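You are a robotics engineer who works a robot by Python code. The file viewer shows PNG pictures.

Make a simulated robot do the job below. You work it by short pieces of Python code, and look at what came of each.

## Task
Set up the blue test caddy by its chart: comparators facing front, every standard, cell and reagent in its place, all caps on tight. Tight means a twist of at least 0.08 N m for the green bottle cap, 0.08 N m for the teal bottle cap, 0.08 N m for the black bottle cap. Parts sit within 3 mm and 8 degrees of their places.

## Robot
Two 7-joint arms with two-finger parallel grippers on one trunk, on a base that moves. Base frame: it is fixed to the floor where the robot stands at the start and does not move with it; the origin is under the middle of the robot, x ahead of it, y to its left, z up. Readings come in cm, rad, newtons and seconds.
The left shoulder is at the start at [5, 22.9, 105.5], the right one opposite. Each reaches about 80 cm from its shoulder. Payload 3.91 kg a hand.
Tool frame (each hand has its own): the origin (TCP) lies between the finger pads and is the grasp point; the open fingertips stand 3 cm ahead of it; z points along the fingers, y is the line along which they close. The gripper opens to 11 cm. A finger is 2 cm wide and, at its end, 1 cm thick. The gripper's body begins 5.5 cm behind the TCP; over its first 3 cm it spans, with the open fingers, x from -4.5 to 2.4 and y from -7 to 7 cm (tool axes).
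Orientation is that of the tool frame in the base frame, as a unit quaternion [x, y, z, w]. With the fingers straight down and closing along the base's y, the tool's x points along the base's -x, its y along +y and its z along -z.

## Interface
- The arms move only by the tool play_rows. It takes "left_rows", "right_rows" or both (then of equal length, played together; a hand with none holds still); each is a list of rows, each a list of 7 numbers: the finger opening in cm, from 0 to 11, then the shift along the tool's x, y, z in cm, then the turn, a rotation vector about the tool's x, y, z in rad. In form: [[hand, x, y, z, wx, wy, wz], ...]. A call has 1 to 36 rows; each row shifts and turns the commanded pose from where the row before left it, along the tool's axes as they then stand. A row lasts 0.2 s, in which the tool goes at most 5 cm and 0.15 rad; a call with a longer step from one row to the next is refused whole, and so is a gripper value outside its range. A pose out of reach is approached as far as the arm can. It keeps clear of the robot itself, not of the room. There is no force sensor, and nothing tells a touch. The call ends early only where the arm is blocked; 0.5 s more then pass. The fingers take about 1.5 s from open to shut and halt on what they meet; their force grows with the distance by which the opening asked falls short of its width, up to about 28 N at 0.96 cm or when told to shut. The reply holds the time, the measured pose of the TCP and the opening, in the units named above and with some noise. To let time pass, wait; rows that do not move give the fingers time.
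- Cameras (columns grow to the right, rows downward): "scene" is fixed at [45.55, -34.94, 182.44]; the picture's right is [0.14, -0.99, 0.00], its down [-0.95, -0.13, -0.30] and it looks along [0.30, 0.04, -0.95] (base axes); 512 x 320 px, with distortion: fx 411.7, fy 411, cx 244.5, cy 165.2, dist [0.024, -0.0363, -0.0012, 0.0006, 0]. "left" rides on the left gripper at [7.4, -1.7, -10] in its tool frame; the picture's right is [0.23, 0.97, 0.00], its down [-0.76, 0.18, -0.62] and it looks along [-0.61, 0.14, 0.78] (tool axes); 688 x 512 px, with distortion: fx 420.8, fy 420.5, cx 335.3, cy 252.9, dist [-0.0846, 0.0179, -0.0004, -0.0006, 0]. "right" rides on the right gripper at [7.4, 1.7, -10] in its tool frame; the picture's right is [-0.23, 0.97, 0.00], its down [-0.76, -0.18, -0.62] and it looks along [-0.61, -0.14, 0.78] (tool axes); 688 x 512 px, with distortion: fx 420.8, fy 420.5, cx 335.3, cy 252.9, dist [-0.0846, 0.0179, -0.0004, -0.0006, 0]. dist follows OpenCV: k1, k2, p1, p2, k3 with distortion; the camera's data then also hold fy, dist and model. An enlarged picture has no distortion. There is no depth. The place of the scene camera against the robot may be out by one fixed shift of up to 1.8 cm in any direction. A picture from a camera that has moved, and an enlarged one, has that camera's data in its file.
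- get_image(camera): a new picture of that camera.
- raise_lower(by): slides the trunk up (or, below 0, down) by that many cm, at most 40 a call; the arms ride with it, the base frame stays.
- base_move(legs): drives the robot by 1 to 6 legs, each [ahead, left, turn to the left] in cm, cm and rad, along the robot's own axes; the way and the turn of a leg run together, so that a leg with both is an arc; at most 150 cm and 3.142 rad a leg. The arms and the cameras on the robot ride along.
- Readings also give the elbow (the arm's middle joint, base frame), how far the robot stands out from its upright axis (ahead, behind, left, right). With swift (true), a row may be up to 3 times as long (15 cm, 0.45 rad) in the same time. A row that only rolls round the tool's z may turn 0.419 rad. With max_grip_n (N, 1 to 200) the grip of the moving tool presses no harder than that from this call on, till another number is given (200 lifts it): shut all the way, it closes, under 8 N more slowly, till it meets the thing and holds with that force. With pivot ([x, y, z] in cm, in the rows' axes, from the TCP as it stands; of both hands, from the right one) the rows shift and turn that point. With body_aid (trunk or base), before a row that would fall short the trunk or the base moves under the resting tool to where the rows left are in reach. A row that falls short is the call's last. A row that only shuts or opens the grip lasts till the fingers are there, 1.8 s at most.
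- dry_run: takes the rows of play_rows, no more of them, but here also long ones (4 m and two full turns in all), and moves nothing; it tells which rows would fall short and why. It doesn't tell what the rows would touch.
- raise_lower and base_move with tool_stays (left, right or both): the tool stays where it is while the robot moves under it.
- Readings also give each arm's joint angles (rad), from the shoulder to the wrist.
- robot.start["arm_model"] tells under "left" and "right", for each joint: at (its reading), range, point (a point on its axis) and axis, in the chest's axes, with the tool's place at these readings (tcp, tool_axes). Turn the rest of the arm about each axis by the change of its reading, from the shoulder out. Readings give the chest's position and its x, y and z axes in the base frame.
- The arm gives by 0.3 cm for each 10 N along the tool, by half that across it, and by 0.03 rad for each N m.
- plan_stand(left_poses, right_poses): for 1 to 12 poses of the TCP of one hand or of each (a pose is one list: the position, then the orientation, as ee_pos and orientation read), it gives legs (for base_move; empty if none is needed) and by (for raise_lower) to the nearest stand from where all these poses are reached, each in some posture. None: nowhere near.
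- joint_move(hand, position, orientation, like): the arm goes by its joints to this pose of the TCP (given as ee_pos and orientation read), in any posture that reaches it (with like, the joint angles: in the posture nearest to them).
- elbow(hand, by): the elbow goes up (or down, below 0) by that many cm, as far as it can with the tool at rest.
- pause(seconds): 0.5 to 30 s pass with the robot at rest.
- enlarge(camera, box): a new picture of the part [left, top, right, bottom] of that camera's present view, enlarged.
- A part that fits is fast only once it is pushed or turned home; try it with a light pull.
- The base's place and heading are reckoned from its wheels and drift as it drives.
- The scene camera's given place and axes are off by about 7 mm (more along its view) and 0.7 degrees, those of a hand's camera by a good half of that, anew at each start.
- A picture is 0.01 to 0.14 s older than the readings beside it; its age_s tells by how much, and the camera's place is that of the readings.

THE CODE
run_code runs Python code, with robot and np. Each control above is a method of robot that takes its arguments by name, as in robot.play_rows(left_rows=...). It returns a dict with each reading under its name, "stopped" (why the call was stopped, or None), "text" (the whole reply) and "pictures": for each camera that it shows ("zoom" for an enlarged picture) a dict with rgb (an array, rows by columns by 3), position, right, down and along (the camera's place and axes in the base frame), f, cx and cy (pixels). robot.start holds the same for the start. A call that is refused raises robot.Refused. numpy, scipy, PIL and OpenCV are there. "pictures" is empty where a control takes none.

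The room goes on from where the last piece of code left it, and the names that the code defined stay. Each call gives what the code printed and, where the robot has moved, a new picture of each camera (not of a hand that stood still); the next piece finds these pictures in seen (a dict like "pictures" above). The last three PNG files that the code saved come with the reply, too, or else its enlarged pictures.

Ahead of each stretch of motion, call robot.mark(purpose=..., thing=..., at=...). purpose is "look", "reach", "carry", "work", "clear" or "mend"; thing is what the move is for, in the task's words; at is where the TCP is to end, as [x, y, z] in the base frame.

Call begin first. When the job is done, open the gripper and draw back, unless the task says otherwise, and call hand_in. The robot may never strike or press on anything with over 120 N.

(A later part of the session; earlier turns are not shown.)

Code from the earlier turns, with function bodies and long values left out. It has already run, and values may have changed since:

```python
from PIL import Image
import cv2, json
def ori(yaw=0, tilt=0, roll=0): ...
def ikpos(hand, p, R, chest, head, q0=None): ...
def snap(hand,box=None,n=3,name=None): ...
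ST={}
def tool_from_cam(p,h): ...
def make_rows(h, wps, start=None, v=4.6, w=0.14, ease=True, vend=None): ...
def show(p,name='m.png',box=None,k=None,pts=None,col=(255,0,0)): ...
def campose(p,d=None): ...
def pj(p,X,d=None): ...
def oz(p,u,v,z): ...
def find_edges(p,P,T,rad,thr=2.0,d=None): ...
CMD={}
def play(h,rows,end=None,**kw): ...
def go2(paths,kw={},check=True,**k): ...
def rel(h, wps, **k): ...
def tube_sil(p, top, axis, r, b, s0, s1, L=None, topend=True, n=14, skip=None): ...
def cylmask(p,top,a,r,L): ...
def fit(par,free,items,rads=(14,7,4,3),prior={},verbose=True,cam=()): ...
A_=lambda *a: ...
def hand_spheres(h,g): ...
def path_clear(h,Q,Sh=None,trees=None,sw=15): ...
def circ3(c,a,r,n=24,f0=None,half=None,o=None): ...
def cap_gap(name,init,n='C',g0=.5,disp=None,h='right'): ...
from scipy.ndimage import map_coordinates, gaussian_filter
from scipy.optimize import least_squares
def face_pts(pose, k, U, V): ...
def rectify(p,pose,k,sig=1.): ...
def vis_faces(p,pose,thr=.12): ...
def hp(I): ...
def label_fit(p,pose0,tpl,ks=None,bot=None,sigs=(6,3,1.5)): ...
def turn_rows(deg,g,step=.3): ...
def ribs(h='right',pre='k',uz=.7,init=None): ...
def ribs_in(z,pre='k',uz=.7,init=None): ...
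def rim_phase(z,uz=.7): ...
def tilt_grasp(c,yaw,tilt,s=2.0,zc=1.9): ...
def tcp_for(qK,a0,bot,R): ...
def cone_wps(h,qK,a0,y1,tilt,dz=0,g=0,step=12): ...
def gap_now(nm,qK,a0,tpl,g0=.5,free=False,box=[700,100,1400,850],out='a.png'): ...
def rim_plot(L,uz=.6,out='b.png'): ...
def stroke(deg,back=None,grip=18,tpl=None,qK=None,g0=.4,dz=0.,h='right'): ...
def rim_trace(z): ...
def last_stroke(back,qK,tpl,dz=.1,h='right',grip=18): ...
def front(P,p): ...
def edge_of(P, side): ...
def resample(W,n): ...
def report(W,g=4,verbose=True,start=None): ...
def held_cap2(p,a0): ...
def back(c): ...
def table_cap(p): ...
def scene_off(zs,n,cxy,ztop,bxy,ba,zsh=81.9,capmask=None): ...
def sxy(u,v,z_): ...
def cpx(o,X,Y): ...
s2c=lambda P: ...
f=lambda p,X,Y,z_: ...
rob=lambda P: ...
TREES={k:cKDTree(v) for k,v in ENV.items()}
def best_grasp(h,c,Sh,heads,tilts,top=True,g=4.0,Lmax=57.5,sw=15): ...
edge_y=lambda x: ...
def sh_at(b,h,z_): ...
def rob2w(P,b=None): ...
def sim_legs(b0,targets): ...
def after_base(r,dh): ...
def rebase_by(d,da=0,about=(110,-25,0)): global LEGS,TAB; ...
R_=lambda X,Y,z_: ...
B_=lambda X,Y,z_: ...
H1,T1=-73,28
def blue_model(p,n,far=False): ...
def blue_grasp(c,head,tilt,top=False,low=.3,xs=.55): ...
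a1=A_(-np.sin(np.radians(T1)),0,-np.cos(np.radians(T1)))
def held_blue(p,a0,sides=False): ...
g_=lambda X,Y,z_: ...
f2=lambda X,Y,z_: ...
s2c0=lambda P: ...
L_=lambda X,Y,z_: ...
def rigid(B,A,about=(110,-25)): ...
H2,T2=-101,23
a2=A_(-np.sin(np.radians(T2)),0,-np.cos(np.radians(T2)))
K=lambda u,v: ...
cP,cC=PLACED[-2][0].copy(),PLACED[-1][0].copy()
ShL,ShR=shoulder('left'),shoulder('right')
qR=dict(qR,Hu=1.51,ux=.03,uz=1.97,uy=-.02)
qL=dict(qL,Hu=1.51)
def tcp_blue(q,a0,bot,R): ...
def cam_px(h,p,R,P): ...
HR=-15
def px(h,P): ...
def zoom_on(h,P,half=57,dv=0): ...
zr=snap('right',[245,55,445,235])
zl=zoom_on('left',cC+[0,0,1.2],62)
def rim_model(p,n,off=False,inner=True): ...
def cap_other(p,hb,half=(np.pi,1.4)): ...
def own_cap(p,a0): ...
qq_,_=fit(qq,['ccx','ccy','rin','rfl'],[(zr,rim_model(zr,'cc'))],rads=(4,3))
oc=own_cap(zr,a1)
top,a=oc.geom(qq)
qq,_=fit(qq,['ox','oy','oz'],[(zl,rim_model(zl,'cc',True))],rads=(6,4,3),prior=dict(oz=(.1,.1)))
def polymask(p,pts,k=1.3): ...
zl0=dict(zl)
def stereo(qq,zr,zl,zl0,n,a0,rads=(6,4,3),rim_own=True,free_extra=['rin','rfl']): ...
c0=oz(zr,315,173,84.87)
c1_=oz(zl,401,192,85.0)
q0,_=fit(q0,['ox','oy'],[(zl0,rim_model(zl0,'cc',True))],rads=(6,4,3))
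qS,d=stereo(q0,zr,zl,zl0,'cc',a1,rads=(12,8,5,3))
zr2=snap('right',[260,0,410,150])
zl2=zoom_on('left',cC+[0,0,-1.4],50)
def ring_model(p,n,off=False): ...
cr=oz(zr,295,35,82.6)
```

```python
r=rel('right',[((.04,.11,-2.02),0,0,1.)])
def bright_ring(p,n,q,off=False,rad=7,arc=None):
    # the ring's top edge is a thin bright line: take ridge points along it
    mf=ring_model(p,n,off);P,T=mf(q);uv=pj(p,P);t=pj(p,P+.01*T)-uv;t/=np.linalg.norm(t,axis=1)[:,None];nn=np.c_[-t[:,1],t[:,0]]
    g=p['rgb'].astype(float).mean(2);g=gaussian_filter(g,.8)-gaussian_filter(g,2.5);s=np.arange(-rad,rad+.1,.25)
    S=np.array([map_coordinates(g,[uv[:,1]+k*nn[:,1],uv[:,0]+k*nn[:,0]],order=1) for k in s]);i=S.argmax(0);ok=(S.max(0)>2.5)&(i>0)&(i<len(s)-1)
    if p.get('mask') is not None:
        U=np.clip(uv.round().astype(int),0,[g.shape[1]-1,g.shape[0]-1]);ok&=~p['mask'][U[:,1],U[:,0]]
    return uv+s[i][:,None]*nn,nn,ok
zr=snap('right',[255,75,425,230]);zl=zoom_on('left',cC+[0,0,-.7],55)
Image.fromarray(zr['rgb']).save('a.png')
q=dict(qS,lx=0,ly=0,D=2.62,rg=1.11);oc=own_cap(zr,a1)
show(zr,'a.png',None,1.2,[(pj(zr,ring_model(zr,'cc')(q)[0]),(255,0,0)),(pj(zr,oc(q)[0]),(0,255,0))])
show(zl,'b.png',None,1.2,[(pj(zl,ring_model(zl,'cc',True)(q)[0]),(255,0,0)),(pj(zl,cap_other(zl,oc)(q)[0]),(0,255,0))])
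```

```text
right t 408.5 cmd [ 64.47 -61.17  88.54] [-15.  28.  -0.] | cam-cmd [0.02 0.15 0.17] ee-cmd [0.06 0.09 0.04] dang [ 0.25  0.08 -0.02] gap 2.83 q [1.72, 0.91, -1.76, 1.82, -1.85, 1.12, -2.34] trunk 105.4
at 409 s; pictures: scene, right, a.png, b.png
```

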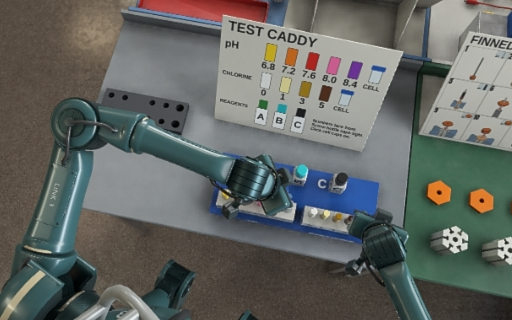

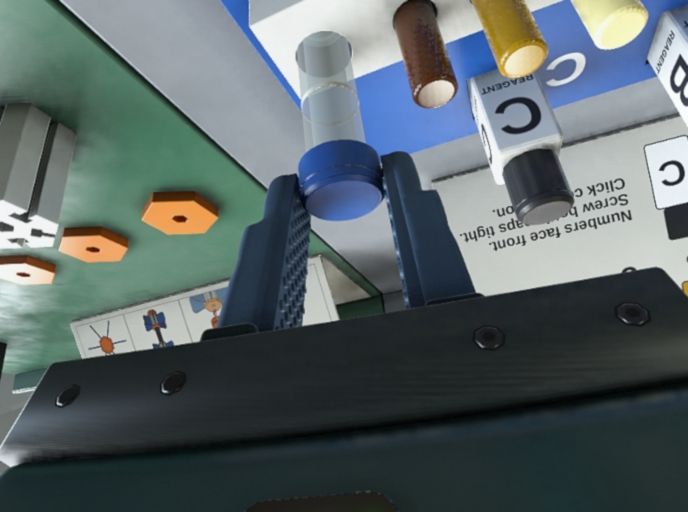

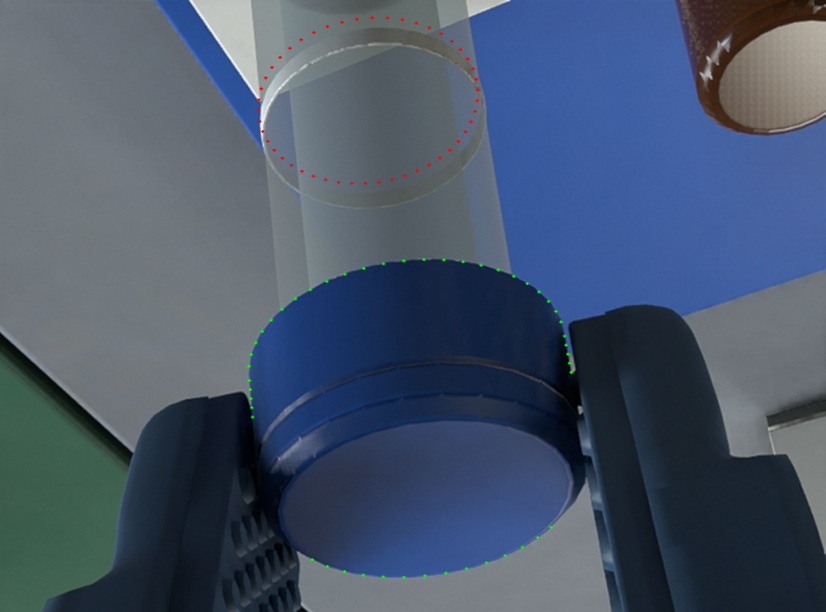

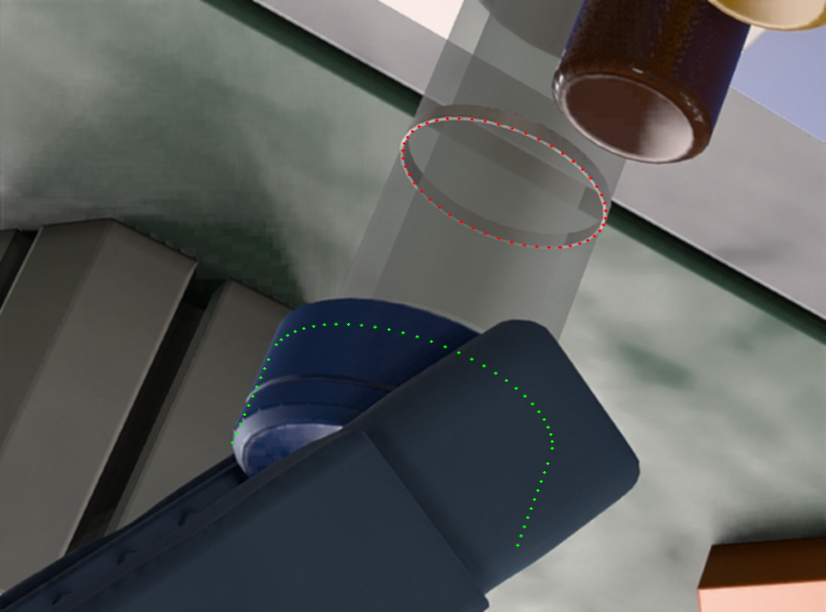

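```python
def stereo_ring(q,zo,zx,n,a0,rads=(26,10,5,3),fix_cap=True,maskx=None,disp=True):
    oc=own_cap(zo,a0);q=dict(q)
    if not fix_cap: q,_=fit(q,['ux','uy','uz','ua','ub'],[(zo,oc)],rads=(14,8,5,3),prior=dict(uz=(q['uz'],.05),ua=(0,1),ub=(0,1)))
    names=[n+'x',n+'y',n+'z','ox','oy','oz'];x=np.array([q[k] for k in names]);co=cap_other(zx,oc)
    for rad in rads:
        q.update(zip(names,x));zm=dict(zx)
        tp,tR=tool_from_cam(zo,zo['hand']);m=np.zeros(zx['rgb'].shape[:2],np.uint8);g=zo['gap']/2
        for s in(1,-1):
            B=np.array([[x_,s*y_,z_] for x_ in(-1.12,1.12) for y_ in(g,g+1.5) for z_ in(-6,3.12)])@tR.T+tp+A_(q['ox'],q['oy'],q['oz'])
            if (B.mean(0)-tp)@(campose(zx)[0]-tp)>(tR[:,2]*-1.44)@(campose(zx)[0]-tp): cv2.fillConvexPoly(m,cv2.convexHull(pj(zx,B).astype(np.int32)),1)
        zm['mask']=m>0
        E=[bright_ring(zo,n,q,False,rad),bright_ring(zx,n,q,True,min(rad,10) if rad<20 else rad),find_edges(zm,*co(q),rad)]
        fs=[(zo,ring_model(zo,n)),(zx,ring_model(zx,n,True)),(zx,co)]
        def res(x,parts=False):
            q_=dict(q);q_.update(zip(names,x));out=[((pj(p,mf(q_)[0])-e)*nn).sum(1)[ok] for (p,mf),(e,nn,ok) in zip(fs,E)]
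            return out if parts else np.concatenate(out+[(x[3:]-[-.1,-.1,.1])/.4])
        x=least_squares(res,x,loss='soft_l1' if rad>5 else 'cauchy',f_scale=max(.7,rad/6)).x
    q.update(zip(names,x));top,a=oc.geom(q);bot=top-a*q['Hu'];c=x[:3]
    print('cap bottom',bot.round(2),'rim',c.round(2),'d',(c-bot).round(2),'lean',np.degrees(a[:2]).round(2),'off',x[3:].round(2),[(len(o),round(float(np.median(np.abs(o))),2)) for o in res(x,True)])
    if disp:
        show(zo,'a.png',None,1.2,[(pj(zo,ring_model(zo,n)(q)[0]),(255,0,0)),(pj(zo,oc(q)[0]),(0,255,0))])
        show(zx,'b.png',None,1.2,[(pj(zx,ring_model(zx,n,True)(q)[0]),(255,0,0)),(pj(zx,co(q)[0]),(0,255,0))])
    return q,c-bot
q['ccz']+=.3;q['oz']-=.3
qS2,d=stereo_ring(q,zr,zl,'cc',a1,rads=(12,8,5,3))
```

```text
Traceback (most recent call last):
  File "code224", line 25, in <module>
    qS2,d=stereo_ring(q,zr,zl,'cc',a1,rads=(12,8,5,3))
          ~~~~~~~~~~~^^^^^^^^^^^^^^^^^^^^^^^^^^^^^^^^^
  File "code224", line 7, in stereo_ring
    tp,tR=tool_from_cam(zo,zo['hand']);m=np.zeros(zx['rgb'].shape[:2],np.uint8);g=zo['gap']/2
                                                                                  ~~^^^^^^^
KeyError: 'gap'
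at 409 s; pictures: none, as the robot has not moved
```

```python
zr['gap']=2.9
qS2,d=stereo_ring(q,zr,zl,'cc',a1,rads=(12,8,5,3))
```

```text
cap bottom [ 65.4  -61.29  85.42] rim [ 65.44 -61.32  85.16] d [ 0.04 -0.03 -0.25] lean [-0.07  0.04] off [-0.17 -0.34 -0.22] [(40, 0.27), (48, 0.24), (25, 0.12)]
at 409 s; pictures: a.png, b.png
```

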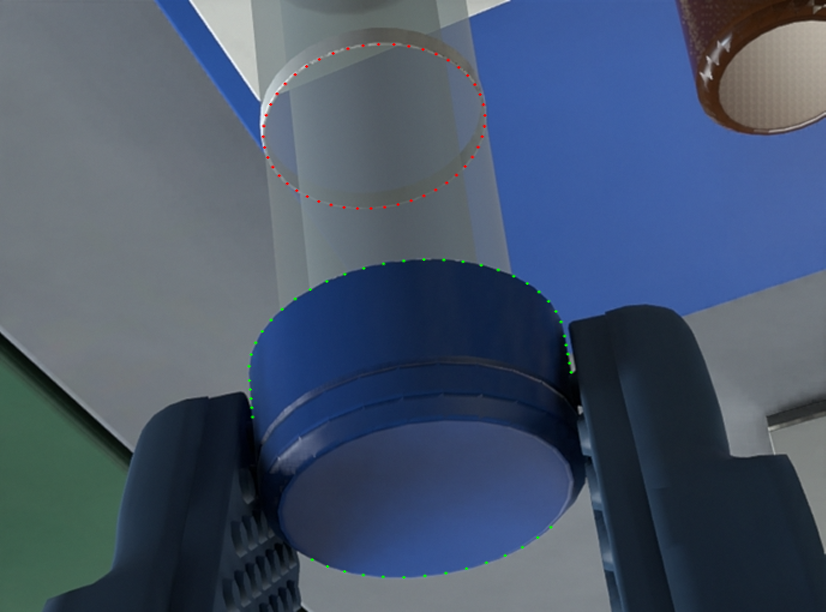

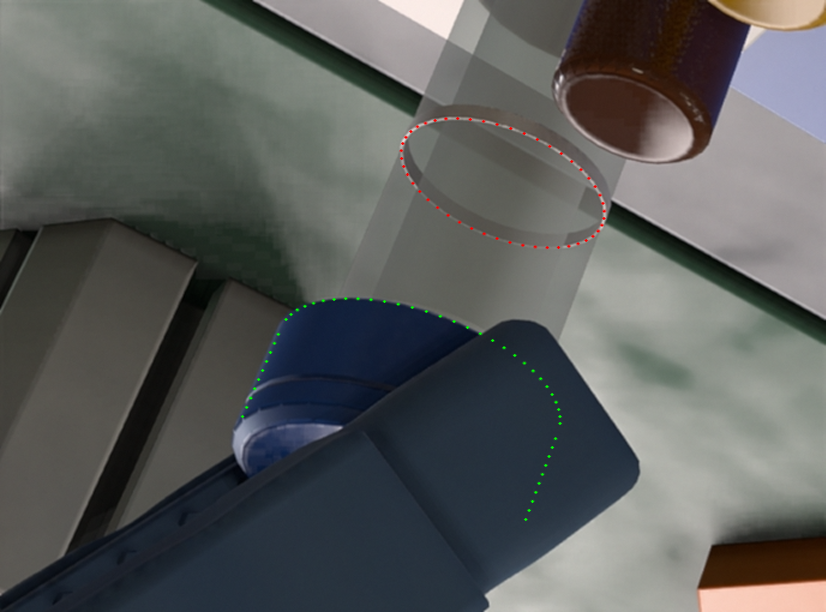

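```python
robot.mark(purpose='work',thing='cell cap',at=(CMD['right'][0]-[0,0,1.7]).round(1).tolist())
z00=CMD['right'][0][2]
r=rel('right',[((.03,-.03,-.3),0,0,.3),((.03,-.03,-1.35),0,0,.3)])
def look(h,c,q,n,a0,dz=0,**k):
    o='left' if h=='right' else 'right'
    zo=snap(h,[255,75,425,230] if h=='right' else [245,75,415,230]);zo['gap']=2.9;zx=zoom_on(o,c+[0,0,-1.2],55)
    q=dict(q);best=None
    # start the ring search from several heights, since the pose readings are noisy
    for d_ in np.arange(-.4,.41,.1):
        q_=dict(q);q_[n+'z']+=d_;e,nn,ok=bright_ring(zo,n,q_,False,4);s=ok.sum()
        if best is None or s>best[0]: best=(s,d_)
    q[n+'z']+=best[1];q['oz']-=best[1]
    return stereo_ring(q,zo,zx,n,a0,rads=(16,10,5,3),fix_cap=False,**k)+(zo,zx)
qS3,d,zo,zx=look('right',cC,qS2,'cc',a1)
```

```text
right t 410.0 cmd [ 64.5  -61.2   87.19] [-15.  28.  -0.] | cam-cmd [0.02 0.03 0.24] ee-cmd [0.07 0.07 0.17] dang [ 0.29  0.17 -0.12] gap 2.83 q [1.7, 0.91, -1.77, 1.82, -1.87, 1.1, -2.33] trunk 105.41
ux=0.009  uy=-0.021  uz=2.042  ua=-0.203  ub=-0.019 | n,px [(47, 0.12)]
cap bottom [ 65.45 -61.44  84.13] rim [ 65.44 -61.45  84.84] d [-0.   -0.01  0.71] lean [-0.34  0.18] off [-0.17 -0.15  0.12] [(17, 0.57), (42, 0.21), (11, 0.5)]
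at 410 s; pictures: scene, right, a.png, b.png
```

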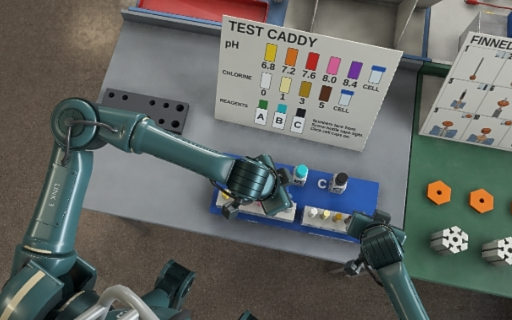

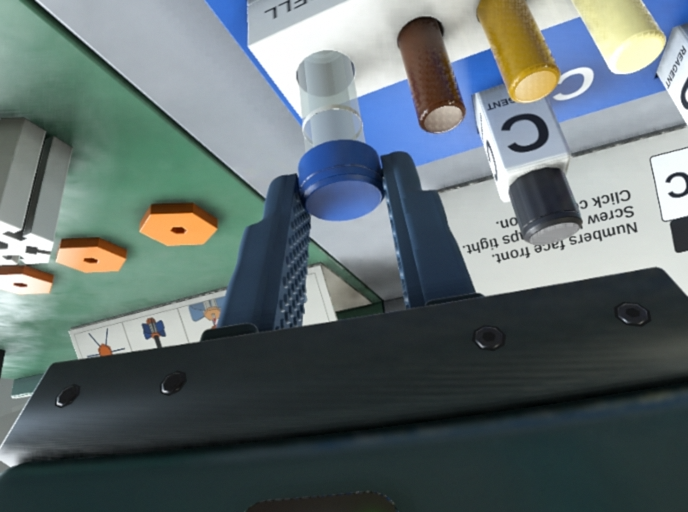

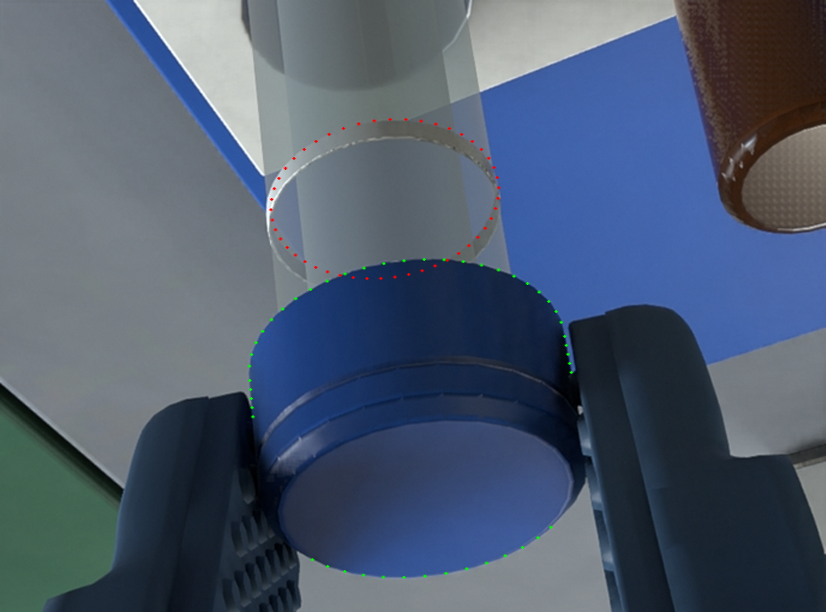

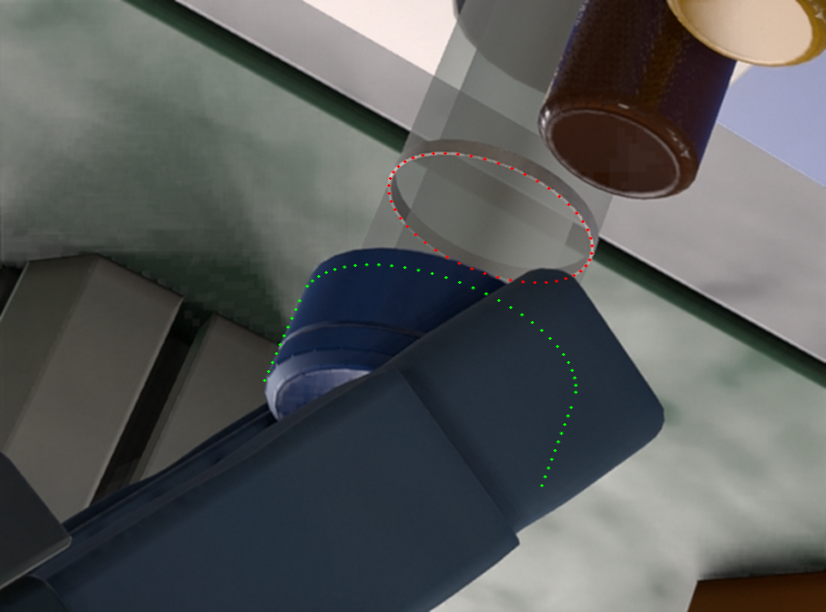

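```python
import io,contextlib
def look2(h,c,q,n,a0,depths=(.5,.7,.9,1.1,1.3),pics=None,refit=True):
    o='left' if h=='right' else 'right'
    if pics is None:
        zo=snap(h,[255,75,425,230] if h=='right' else [245,75,415,230]);zo['gap']=2.9;zx=zoom_on(o,c+[0,0,-1.2],55)
    else: zo,zx=pics
    oc=own_cap(zo,a0);q=dict(q)
    if refit: q,_=fit(q,['ux','uy','uz','ua','ub'],[(zo,oc)],rads=(14,8,5,3),prior=dict(uz=(q['uz'],.05),ua=(0,1),ub=(0,1)))
    top,a=oc.geom(q);bot=top-a*q['Hu'];cx_=A_(q[n+'x']+q['ox'],q[n+'y']+q['oy'],q[n+'z']+q['oz']);best=None
    for dp in depths:
      for ez in (-.25,0,.25):
        q_=dict(q);c_=bot+[0,0,dp];q_.update({n+'x':c_[0],n+'y':c_[1],n+'z':c_[2]});q_.update(zip(['ox','oy','oz'],cx_+[0,0,ez]-c_))
        s=io.StringIO()
        with contextlib.redirect_stdout(s): q2_,d=stereo_ring(q_,zo,zx,n,a0,rads=(9,6,4,3),disp=False)
        st=eval(s.getvalue()[s.getvalue().rindex('[('):].replace('nan','9'));sc=sum(k/(1+(m/.5)**2) for k,m in st)
        if best is None or sc>best[0]: best=(sc,q2_)
    return stereo_ring(best[1],zo,zx,n,a0,rads=(3,))+(zo,zx)
import warnings;warnings.filterwarnings('ignore')
qS3,d,zo,zx=look2('right',cC,qS3,'cc',a1,pics=(zo,zx))
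```

```text
ux=0.009  uy=-0.021  uz=2.043  ua=-0.214  ub=-0.016 | n,px [(47, 0.12)]
cap bottom [ 65.45 -61.44  84.13] rim [ 65.44 -61.5   85.05] d [-0.01 -0.05  0.92] lean [-0.35  0.19] off [-0.16 -0.11 -0.09] [(32, 0.52), (42, 0.24), (26, 0.2)]
at 410 s; pictures: a.png, b.png
```

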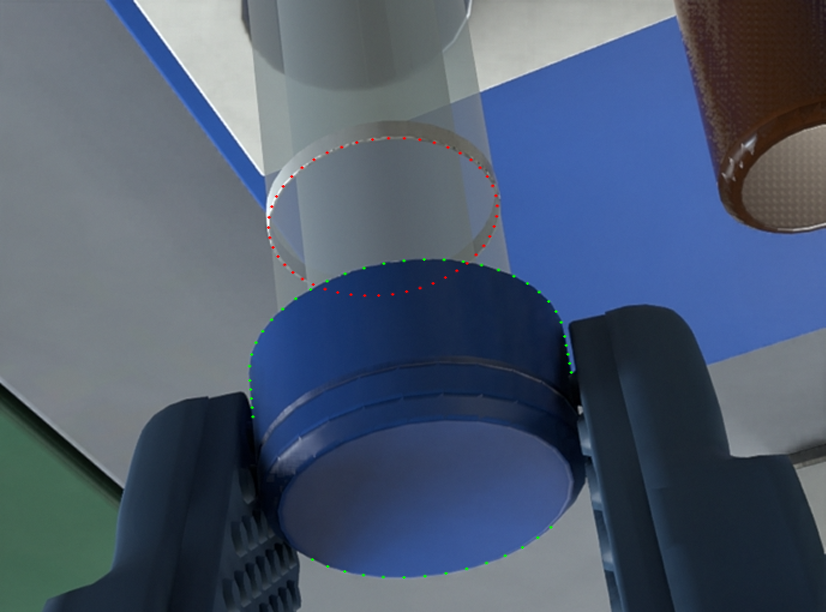

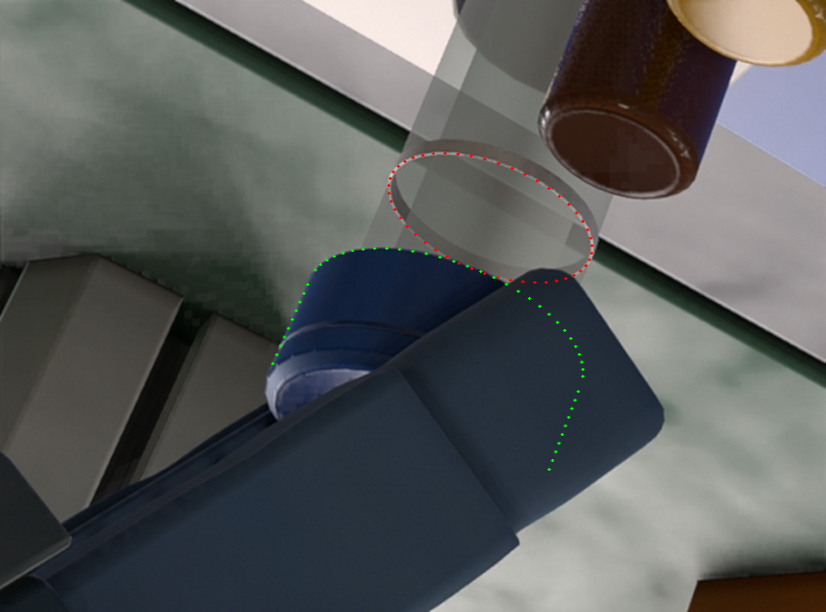

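```python
r=rel('right',[((0,-.03,-.45),0,0,.23)])
qS4,d,zo,zx=look2('right',cC,qS3,'cc',a1,depths=(.9,1.05,1.2,1.35))
print('commanded depth',round(z00-CMD['right'][0][2]-.25,2))
```

```text
right t 410.6 cmd [ 64.5  -61.23  86.74] [-15.  28.  -0.] | cam-cmd [0.04 0.12 0.43] ee-cmd [-0.12  0.08  0.59] dang [ 0.2   0.57 -0.11] gap 2.83 q [1.69, 0.92, -1.77, 1.82, -1.88, 1.09, -2.32] trunk 105.41
ux=0.008  uy=-0.020  uz=2.045  ua=-0.187  ub=0.009 | n,px [(47, 0.13)]
cap bottom [ 65.49 -61.39  83.87] rim [ 65.5  -61.41  84.88] d [ 0.01 -0.03  1.  ] lean [-0.71  0.29] off [-0.27 -0.17  0.06] [(29, 0.77), (35, 0.25), (26, 0.18)]
commanded depth 1.55
at 411 s; pictures: scene, a.png, b.png
```

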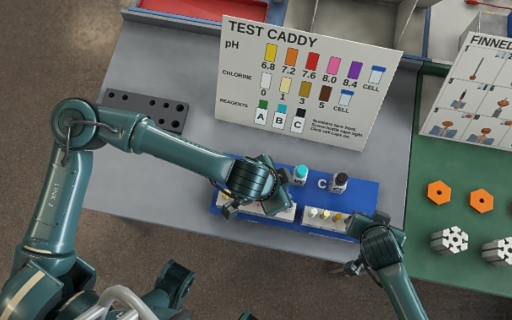

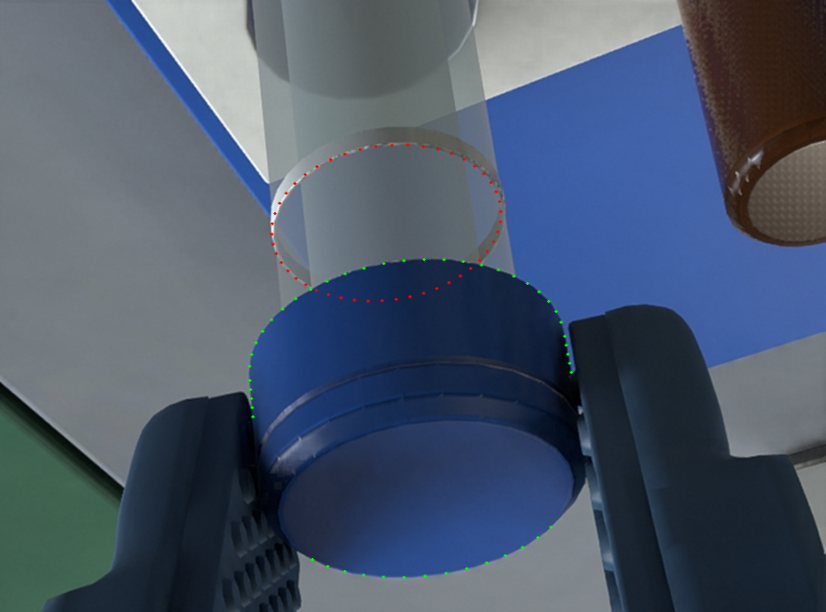

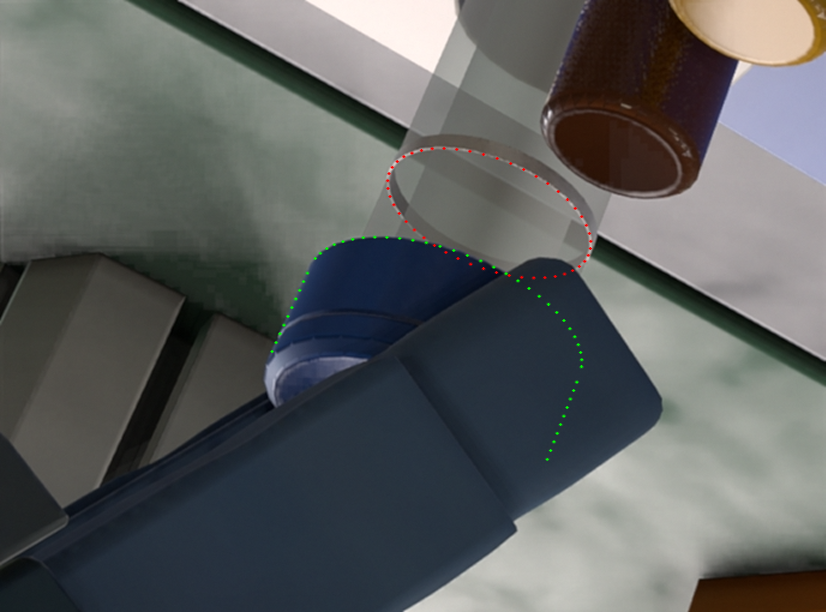

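```python
oc=own_cap(zo,a1)
def seam(q): top,a=oc.geom(q);return circ3(top-a*(q['Hu']-q['sk_']),a,q['ru'],24,np.pi,1.0,campose(zo)[0])
g=gaussian_filter(zo['rgb'].astype(float).mean(2),.7)
prof=[(round(s,2),round(float(np.mean(map_coordinates(g,pj(zo,seam(dict(qS4,sk_=s))[0])[:,::-1].T,order=1))),1)) for s in np.arange(.85,1.4,.03)];print(prof)
zPress=(zo,zx)
r=rel('right',[((0,.03,1.0),0,0,.35)])
qS5,d,zo,zx=look2('right',cC+[0,0,.3],qS4,'cc',a1,depths=(.5,.75,1.0))
print('rim in the watching camera: before',round(qS2['ccz']+qS2['oz'],2),'pressed',round(qS4['ccz']+qS4['oz'],2),'now',round(qS5['ccz']+qS5['oz'],2))
```

```text
[(np.float64(0.85), 50.4), (np.float64(0.88), 50.3), (np.float64(0.91), 50.1), (np.float64(0.94), 49.8), (np.float64(0.97), 49.9), (np.float64(1.0), 55.7), (np.float64(1.03), 55.4), (np.float64(1.06), 56.4), (np.float64(1.09), 47.1), (np.float64(1.12), 48.9), (np.float64(1.15), 48.7), (np.float64(1.18), 48.3), (np.float64(1.21), 48.2), (np.float64(1.24), 48.1), (np.float64(1.27), 47.9), (np.float64(1.3), 47.8), (np.float64(1.33), 49.8), (np.float64(1.36), 46.4), (np.float64(1.39), 50.5)]
right t 411.8 cmd [ 64.5  -61.2   87.74] [-15.  28.  -0.] | cam-cmd [-0.1   0.08 -0.02] ee-cmd [-0.02  0.03  0.11] dang [ 0.29  0.04 -0.18] gap 2.83 q [1.7, 0.91, -1.76, 1.82, -1.87, 1.11, -2.33] trunk 105.4
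ux=0.009  uy=-0.021  uz=2.045  ua=-0.233  ub=-0.037 | n,px [(47, 0.14)]
cap bottom [ 65.32 -61.39  84.41] rim [ 65.31 -61.37  85.21] d [-0.    0.02  0.8 ] lean [-0.23  0.19] off [-0.19  0.23  0.3 ] [(26, 0.84), (30, 0.76), (25, 0.24)]
rim in the watching camera: before 84.94 pressed 84.93 now 85.51
at 412 s; pictures: scene, right, a.png, b.png
```

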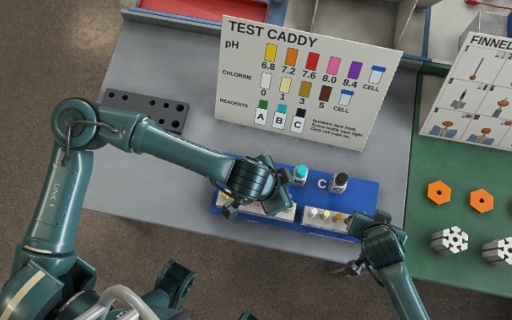

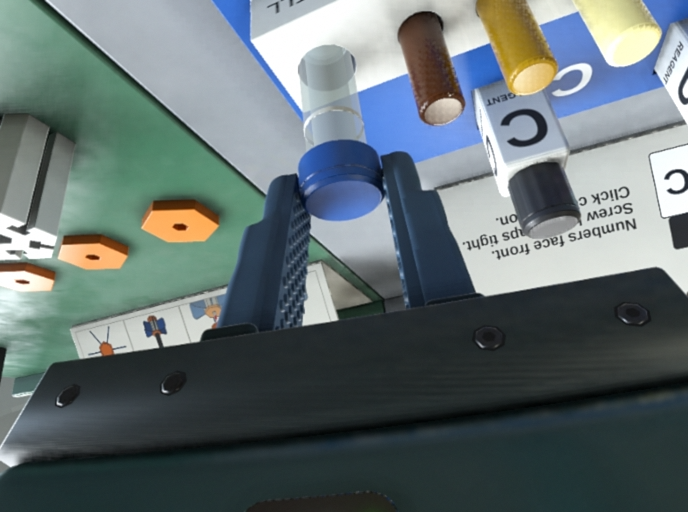

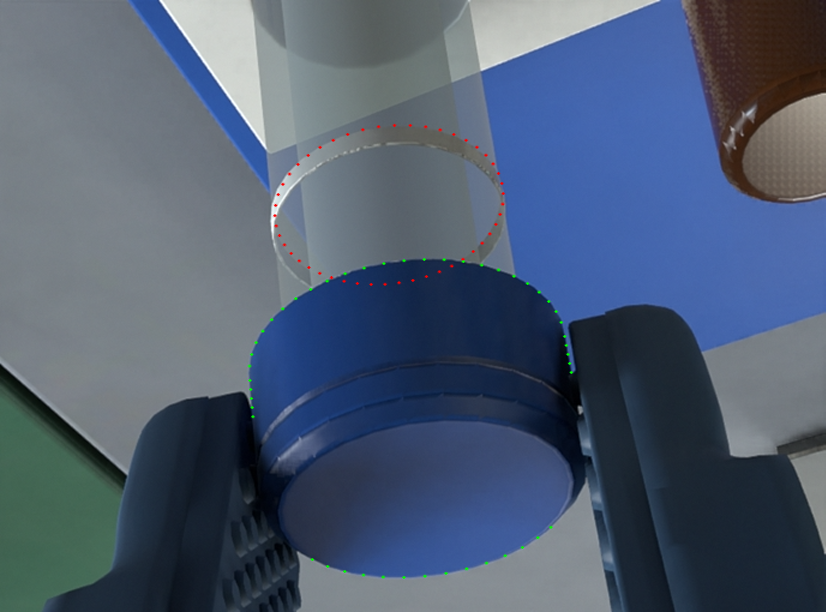

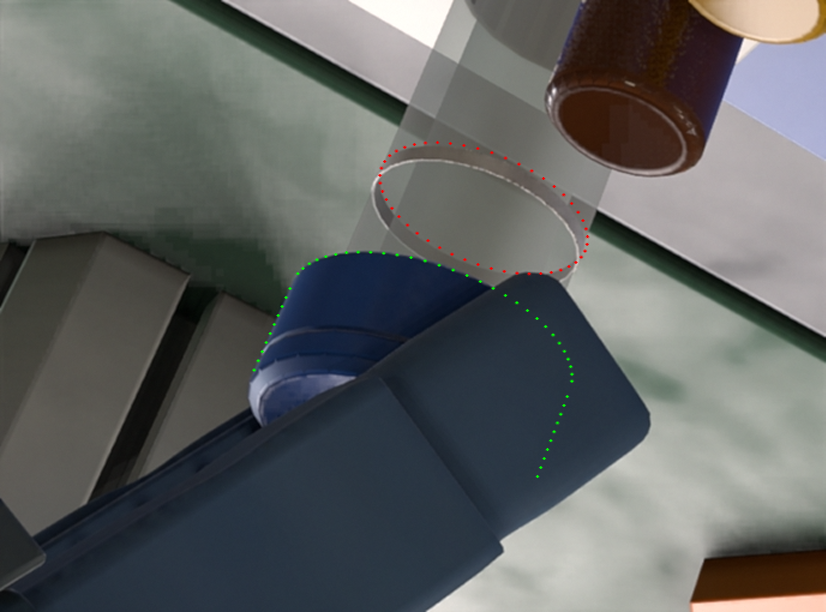

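```python
r=rel('right',[((0,0,-.55),0,0,.3)])
robot.mark(purpose='clear',thing='cell cap',at=[54,-52,95])
r=play('right',[[4.0,0,0,0,0,0,0]])
zRel=snap('right',[255,45,425,230]);zRelx=zoom_on('left',cC+[0,0,-1.2],55)
Image.fromarray(zRel['rgb']).save('a.png');Image.fromarray(zRelx['rgb']).save('b.png')
cP=A_(66.45,-42.55,84.95)
pWR=A_(54,-52,95);print(cam_px('right',pWR,ori(2,T1),[cP+[0,0,-3],cP,cP+[0,0,3.8]]).round(0))
HL=-62;pHL=tcp_blue(qL,a2,cP+[0,0,2.2],ori(HL,T2));p0=CMD['right'][0]
wR=[(p0+[-.8,.2,3.2],(HR,T1),4,2.5),(pWR,(2,T1),4.)];wL=[(pHL,(HL,T2),0,2.)]
rows,_,Q=make_rows('right',wR,start=CMD['right']);print(len(rows),path_clear('right',Q[1:],ShR,TREES))
print(ikpos('right',pWR,ori(2,T1),ST['chest position'],ST['robot x, y, heading'][2],np.array(ST['right_joint angles']))[1].round(2))
S_,n_=hand_spheres('right',4);C1=S_[:,:3]@ori(2,T1).T+pWR;S2_,_=hand_spheres('left',3)
for dz in(0,-3.7):
    C2=S2_[:,:3]@ori(HL,T2).T+pHL+[0,0,dz];print('hands apart',(np.linalg.norm(C1[:,None]-C2,axis=2)-S_[:,3][:,None]-S2_[:,3]).min().round(1))
```

```text
right t 412.8 cmd [ 64.5  -61.2   87.19] [-15.  28.  -0.] | cam-cmd [-0.01  0.14  0.15] ee-cmd [ 0.05 -0.01  0.16] dang [ 0.25  0.13 -0.18] gap 2.83 q [1.69, 0.91, -1.77, 1.82, -1.87, 1.1, -2.33] trunk 105.4
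right t 413.3 cmd [ 64.5  -61.2   87.19] [-15.  28.  -0.] | cam-cmd [-0.01  0.14  0.15] ee-cmd [ 0.05 -0.01  0.15] dang [ 0.26  0.13 -0.18] gap 4.05 q [1.69, 0.91, -1.77, 1.82, -1.87, 1.1, -2.33] trunk 105.4
[[474. 131.]
 [485. 164.]
 [500. 210.]]
6 {'cells': (1.1, 'tip', 0), 'Cb': (7.5, 'tip', 0)}
[ 1.87  1.12 -1.65  2.29 -1.67  1.25 -2.4 ]
hands apart 7.3
hands apart 6.9
at 413 s; pictures: scene, right, a.png, b.png
```

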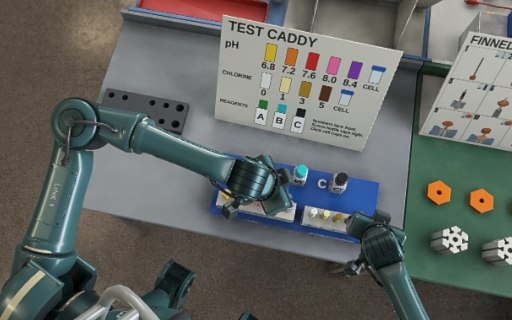

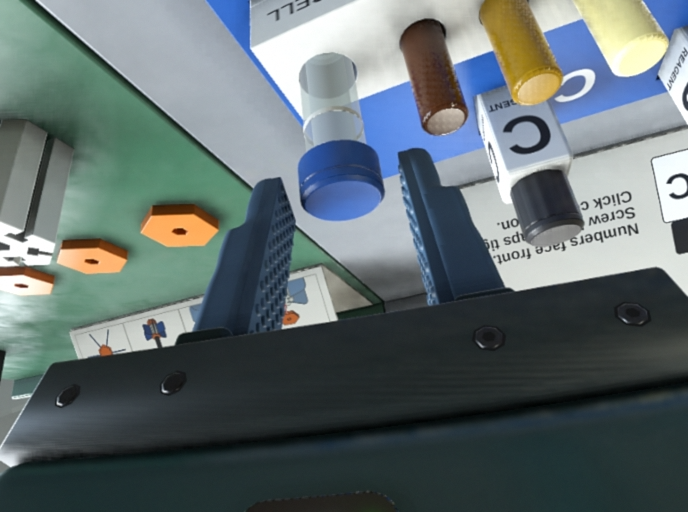

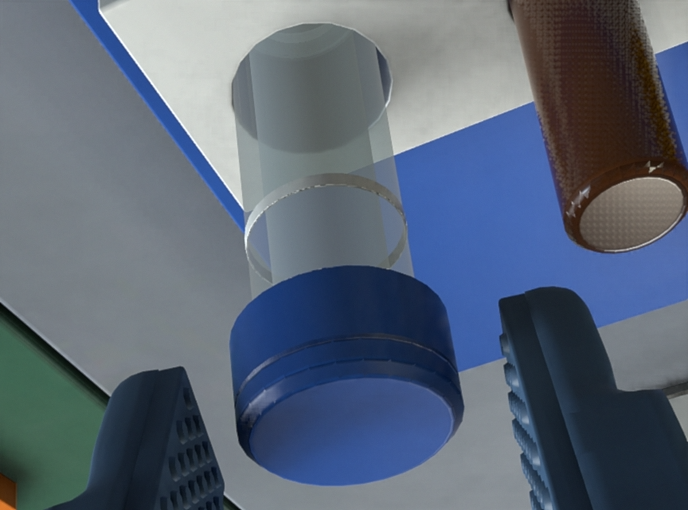

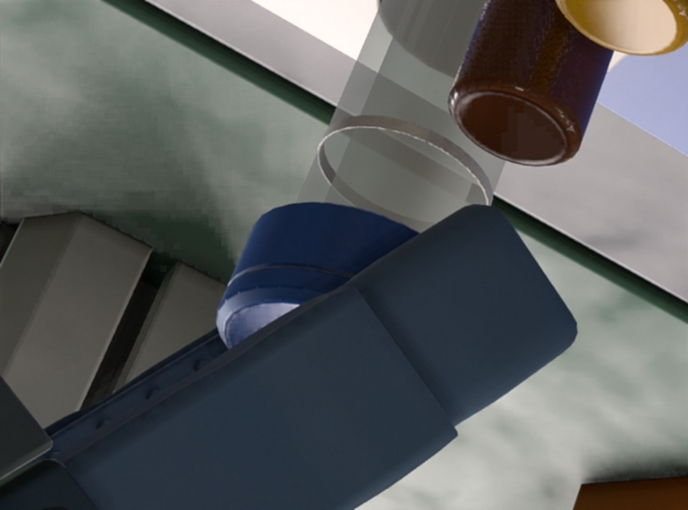

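```python
wR=[(p0+[-.8,.2,3.2],(HR,T1),4,2.5),(pWR,(-4,T1),4.)]
robot.mark(purpose='carry',thing='cell cap',at=(pHL-[0,0,3.2]).round(1).tolist())
r=go2({'right':wR,'left':wL});print(r['stopped'])
zo=snap('left',[235,55,435,235]);zo['gap']=2.9;zx=zoom_on('right',cP+[0,0,.6],68)
Image.fromarray(zo['rgb']).save('a.png');Image.fromarray(zx['rgb']).save('b.png')
```

```text
right t 415.1 cmd [ 54. -52.  95.] [-4. 28. -0.] | cam-cmd [-0.01 -0.08  0.08] ee-cmd [-0.02 -0.14  0.14] dang [-0.25  0.17 -0.26] gap 4.05 q [1.88, 1.09, -1.66, 2.3, -1.72, 1.3, -2.26] trunk 105.43
left t 415.1 cmd [ 66.08 -41.91  90.46] [-62.  23.   0.] | cam-cmd [-0.06  0.23 -0.08] ee-cmd [ 0.01  0.24 -0.07] dang [ 0.09 -0.07 -0.17] gap 2.76 q [1.81, 0.26, -1.76, 1.7, -1.66, 1.14, -2.28] trunk 105.43
None
at 415 s; pictures: scene, right, left, a.png, b.png
```

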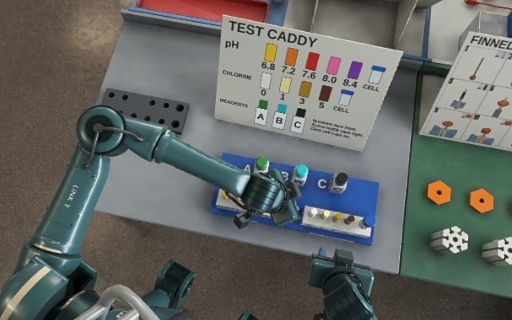

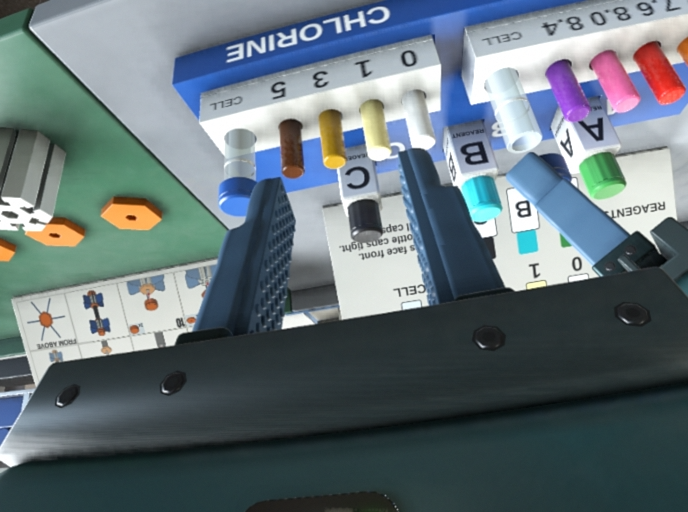

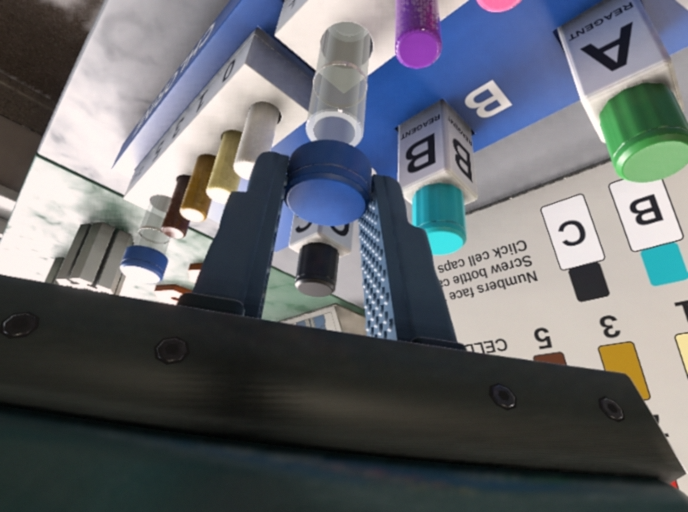

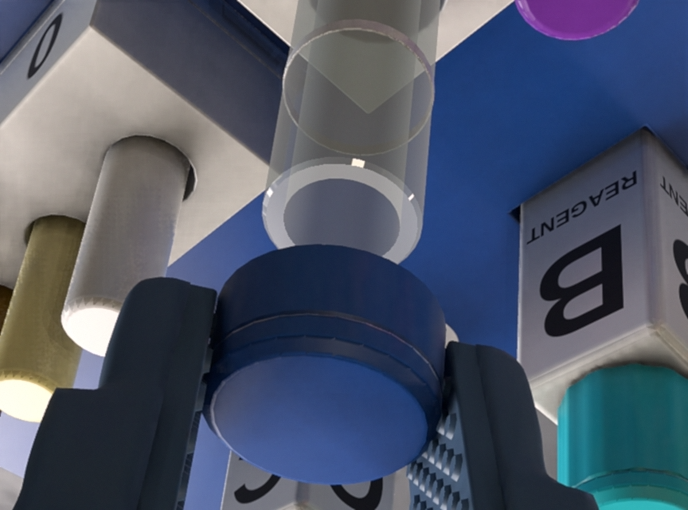

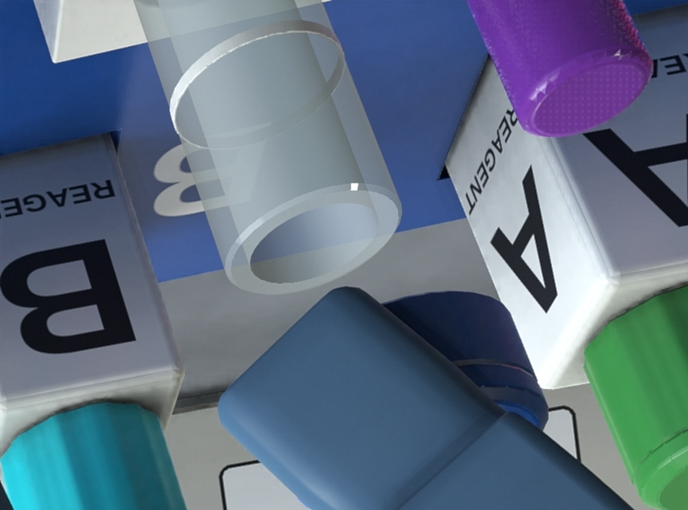

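```python
c0=oz(zo,341,215,84.95);c1_=oz(zx,313,241,84.95);print(c0,c1_)
oc=own_cap(zo,a2);q0=dict(qS2,ux=qL['ux'],uy=qL['uy'],uz=qL['uz'],ua=0,ub=0,cpx=c0[0],cpy=c0[1],cpz=84.95,rin=.802,rfl=1.048)
q0,_=fit(q0,['ux','uy','uz'],[(zo,oc)],rads=(10,6,4,3));q0b,_=fit(q0,['ux','uy','uz','ua','ub'],[(zo,oc)],rads=(4,3))
top,a=oc.geom(q0);zom=dict(zo);zom['mask']=cylmask(zo,top,a,1.5,1.52)
q0,_=fit(q0,['cpx','cpy'],[(zom,rim_model(zom,'cp'))],rads=(5,3))
q0.update(ox=c1_[0]-q0['cpx'],oy=c1_[1]-q0['cpy'],oz=0);q0,_=fit(q0,['ox','oy'],[(zx,rim_model(zx,'cp',True))],rads=(6,4,3))
zxm=dict(zx);zxm['mask']=polymask(zx,[(335,278),(365,282),(505,402),(600,470),(688,512),(280,512),(210,400)],1.)
items=[(zo,oc),(zx,rim_model(zx,'cp',True)),(zxm,cap_other(zxm,oc)),(zom,rim_model(zom,'cp'))]
qP,_=fit(q0,['ux','uy','uz','cpx','cpy','cpz','ox','oy','oz'],items,rads=(14,8,5,3),prior=dict(ox=(0,.3),oy=(0,.3),oz=(0,.2),uz=(q0['uz'],.1)))
top,a=oc.geom(qP);bot=top-a*qP['Hu'];c=A_(qP['cpx'],qP['cpy'],qP['cpz']);d=c-bot;print(bot.round(2),c.round(2),'d',d.round(2),np.degrees(a[:2]).round(2))
show(zo,'a.png',None,1.2,[(pj(zo,rim_model(zo,'cp')(qP)[0]),(255,0,0)),(pj(zo,oc(qP)[0]),(0,255,0)),(pj(zo,ring_model(zo,'cp')(qP)[0]),(255,255,0))])
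show(zx,'b.png',None,1.2,[(pj(zx,rim_model(zx,'cp',True)(qP)[0]),(255,0,0)),(pj(zx,cap_other(zx,oc)(qP)[0]),(0,255,0)),(pj(zx,ring_model(zx,'cp',True)(qP)[0]),(255,255,0))])
```

```text
[ 66.42185321 -42.45745328  84.95      ] [ 66.56383159 -42.37535466  84.95      ]
ux=0.043  uy=0.024  uz=1.943 | n,px [(48, 0.17)]
ux=0.040  uy=0.023  uz=1.953  ua=-0.211  ub=-0.107 | n,px [(48, 0.17)]
cpx=66.436  cpy=-42.495 | n,px [(26, 0.88)]
ox=0.196  oy=0.133 | n,px [(68, 0.19)]
ux=0.044  uy=0.023  uz=1.941  cpx=66.516  cpy=-42.566  cpz=84.962  ox=0.157  oy=0.217  oz=-0.040 | n,px [(48, 0.18), (68, 0.15), (23, 0.17), (40, 0.07)]
[ 66.37 -42.3   87.08] [ 66.52 -42.57  84.96] d [ 0.15 -0.27 -2.11] [0.17 0.01]
at 415 s; pictures: a.png, b.png
```

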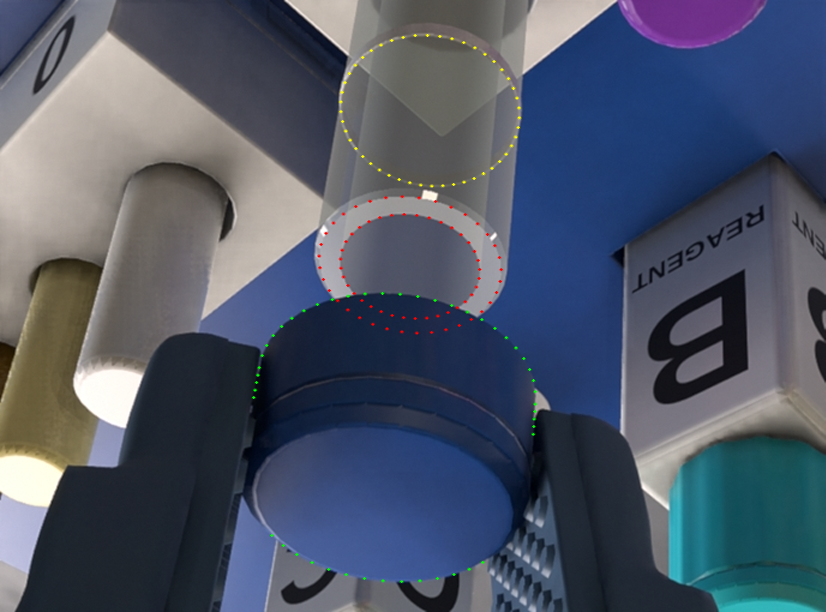

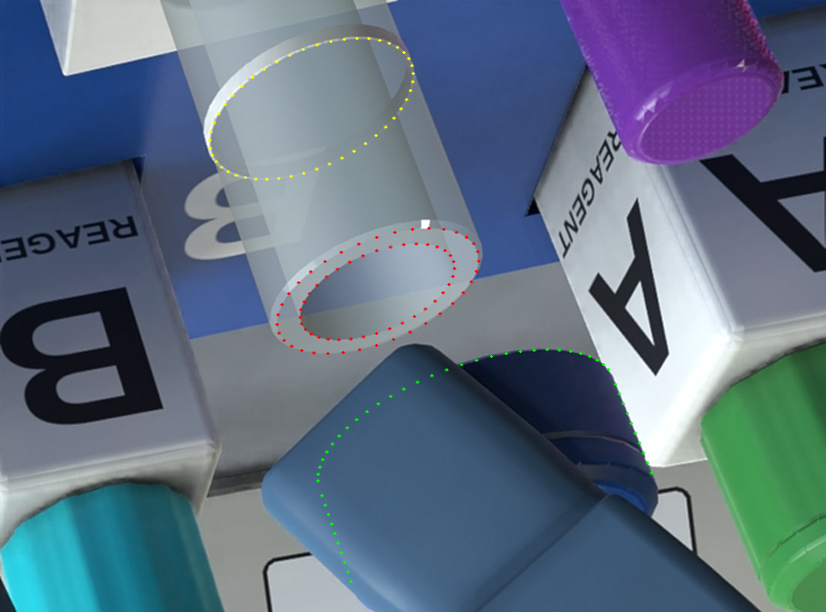

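```python
r=rel('left',[((.15,-.27,-1.8),0,0,1.)])
qP2,d,zo,zx=look2('left',cP+[0,0,.4],qP,'cp',a2,depths=(-.5,-.3,-.1))
```

```text
left t 416.0 cmd [ 66.23 -42.18  88.66] [-62.  23.   0.] | cam-cmd [-0.23  0.16 -0.08] ee-cmd [-0.04  0.02  0.05] dang [ 0.01 -0.2  -0.04] gap 2.76 q [1.78, 0.25, -1.78, 1.69, -1.69, 1.11, -2.28] trunk 105.23
ux=0.042  uy=0.020  uz=1.947  ua=-0.109  ub=-0.335 | n,px [(48, 0.18)]
cap bottom [ 66.36 -42.64  85.27] rim [ 66.38 -42.53  84.97] d [ 0.02  0.1  -0.29] lean [-0.2  -0.21] off [ 0.15  0.18 -0.07] [(43, 0.31), (36, 0.48), (23, 0.21)]
at 416 s; pictures: scene, left, a.png, b.png
```

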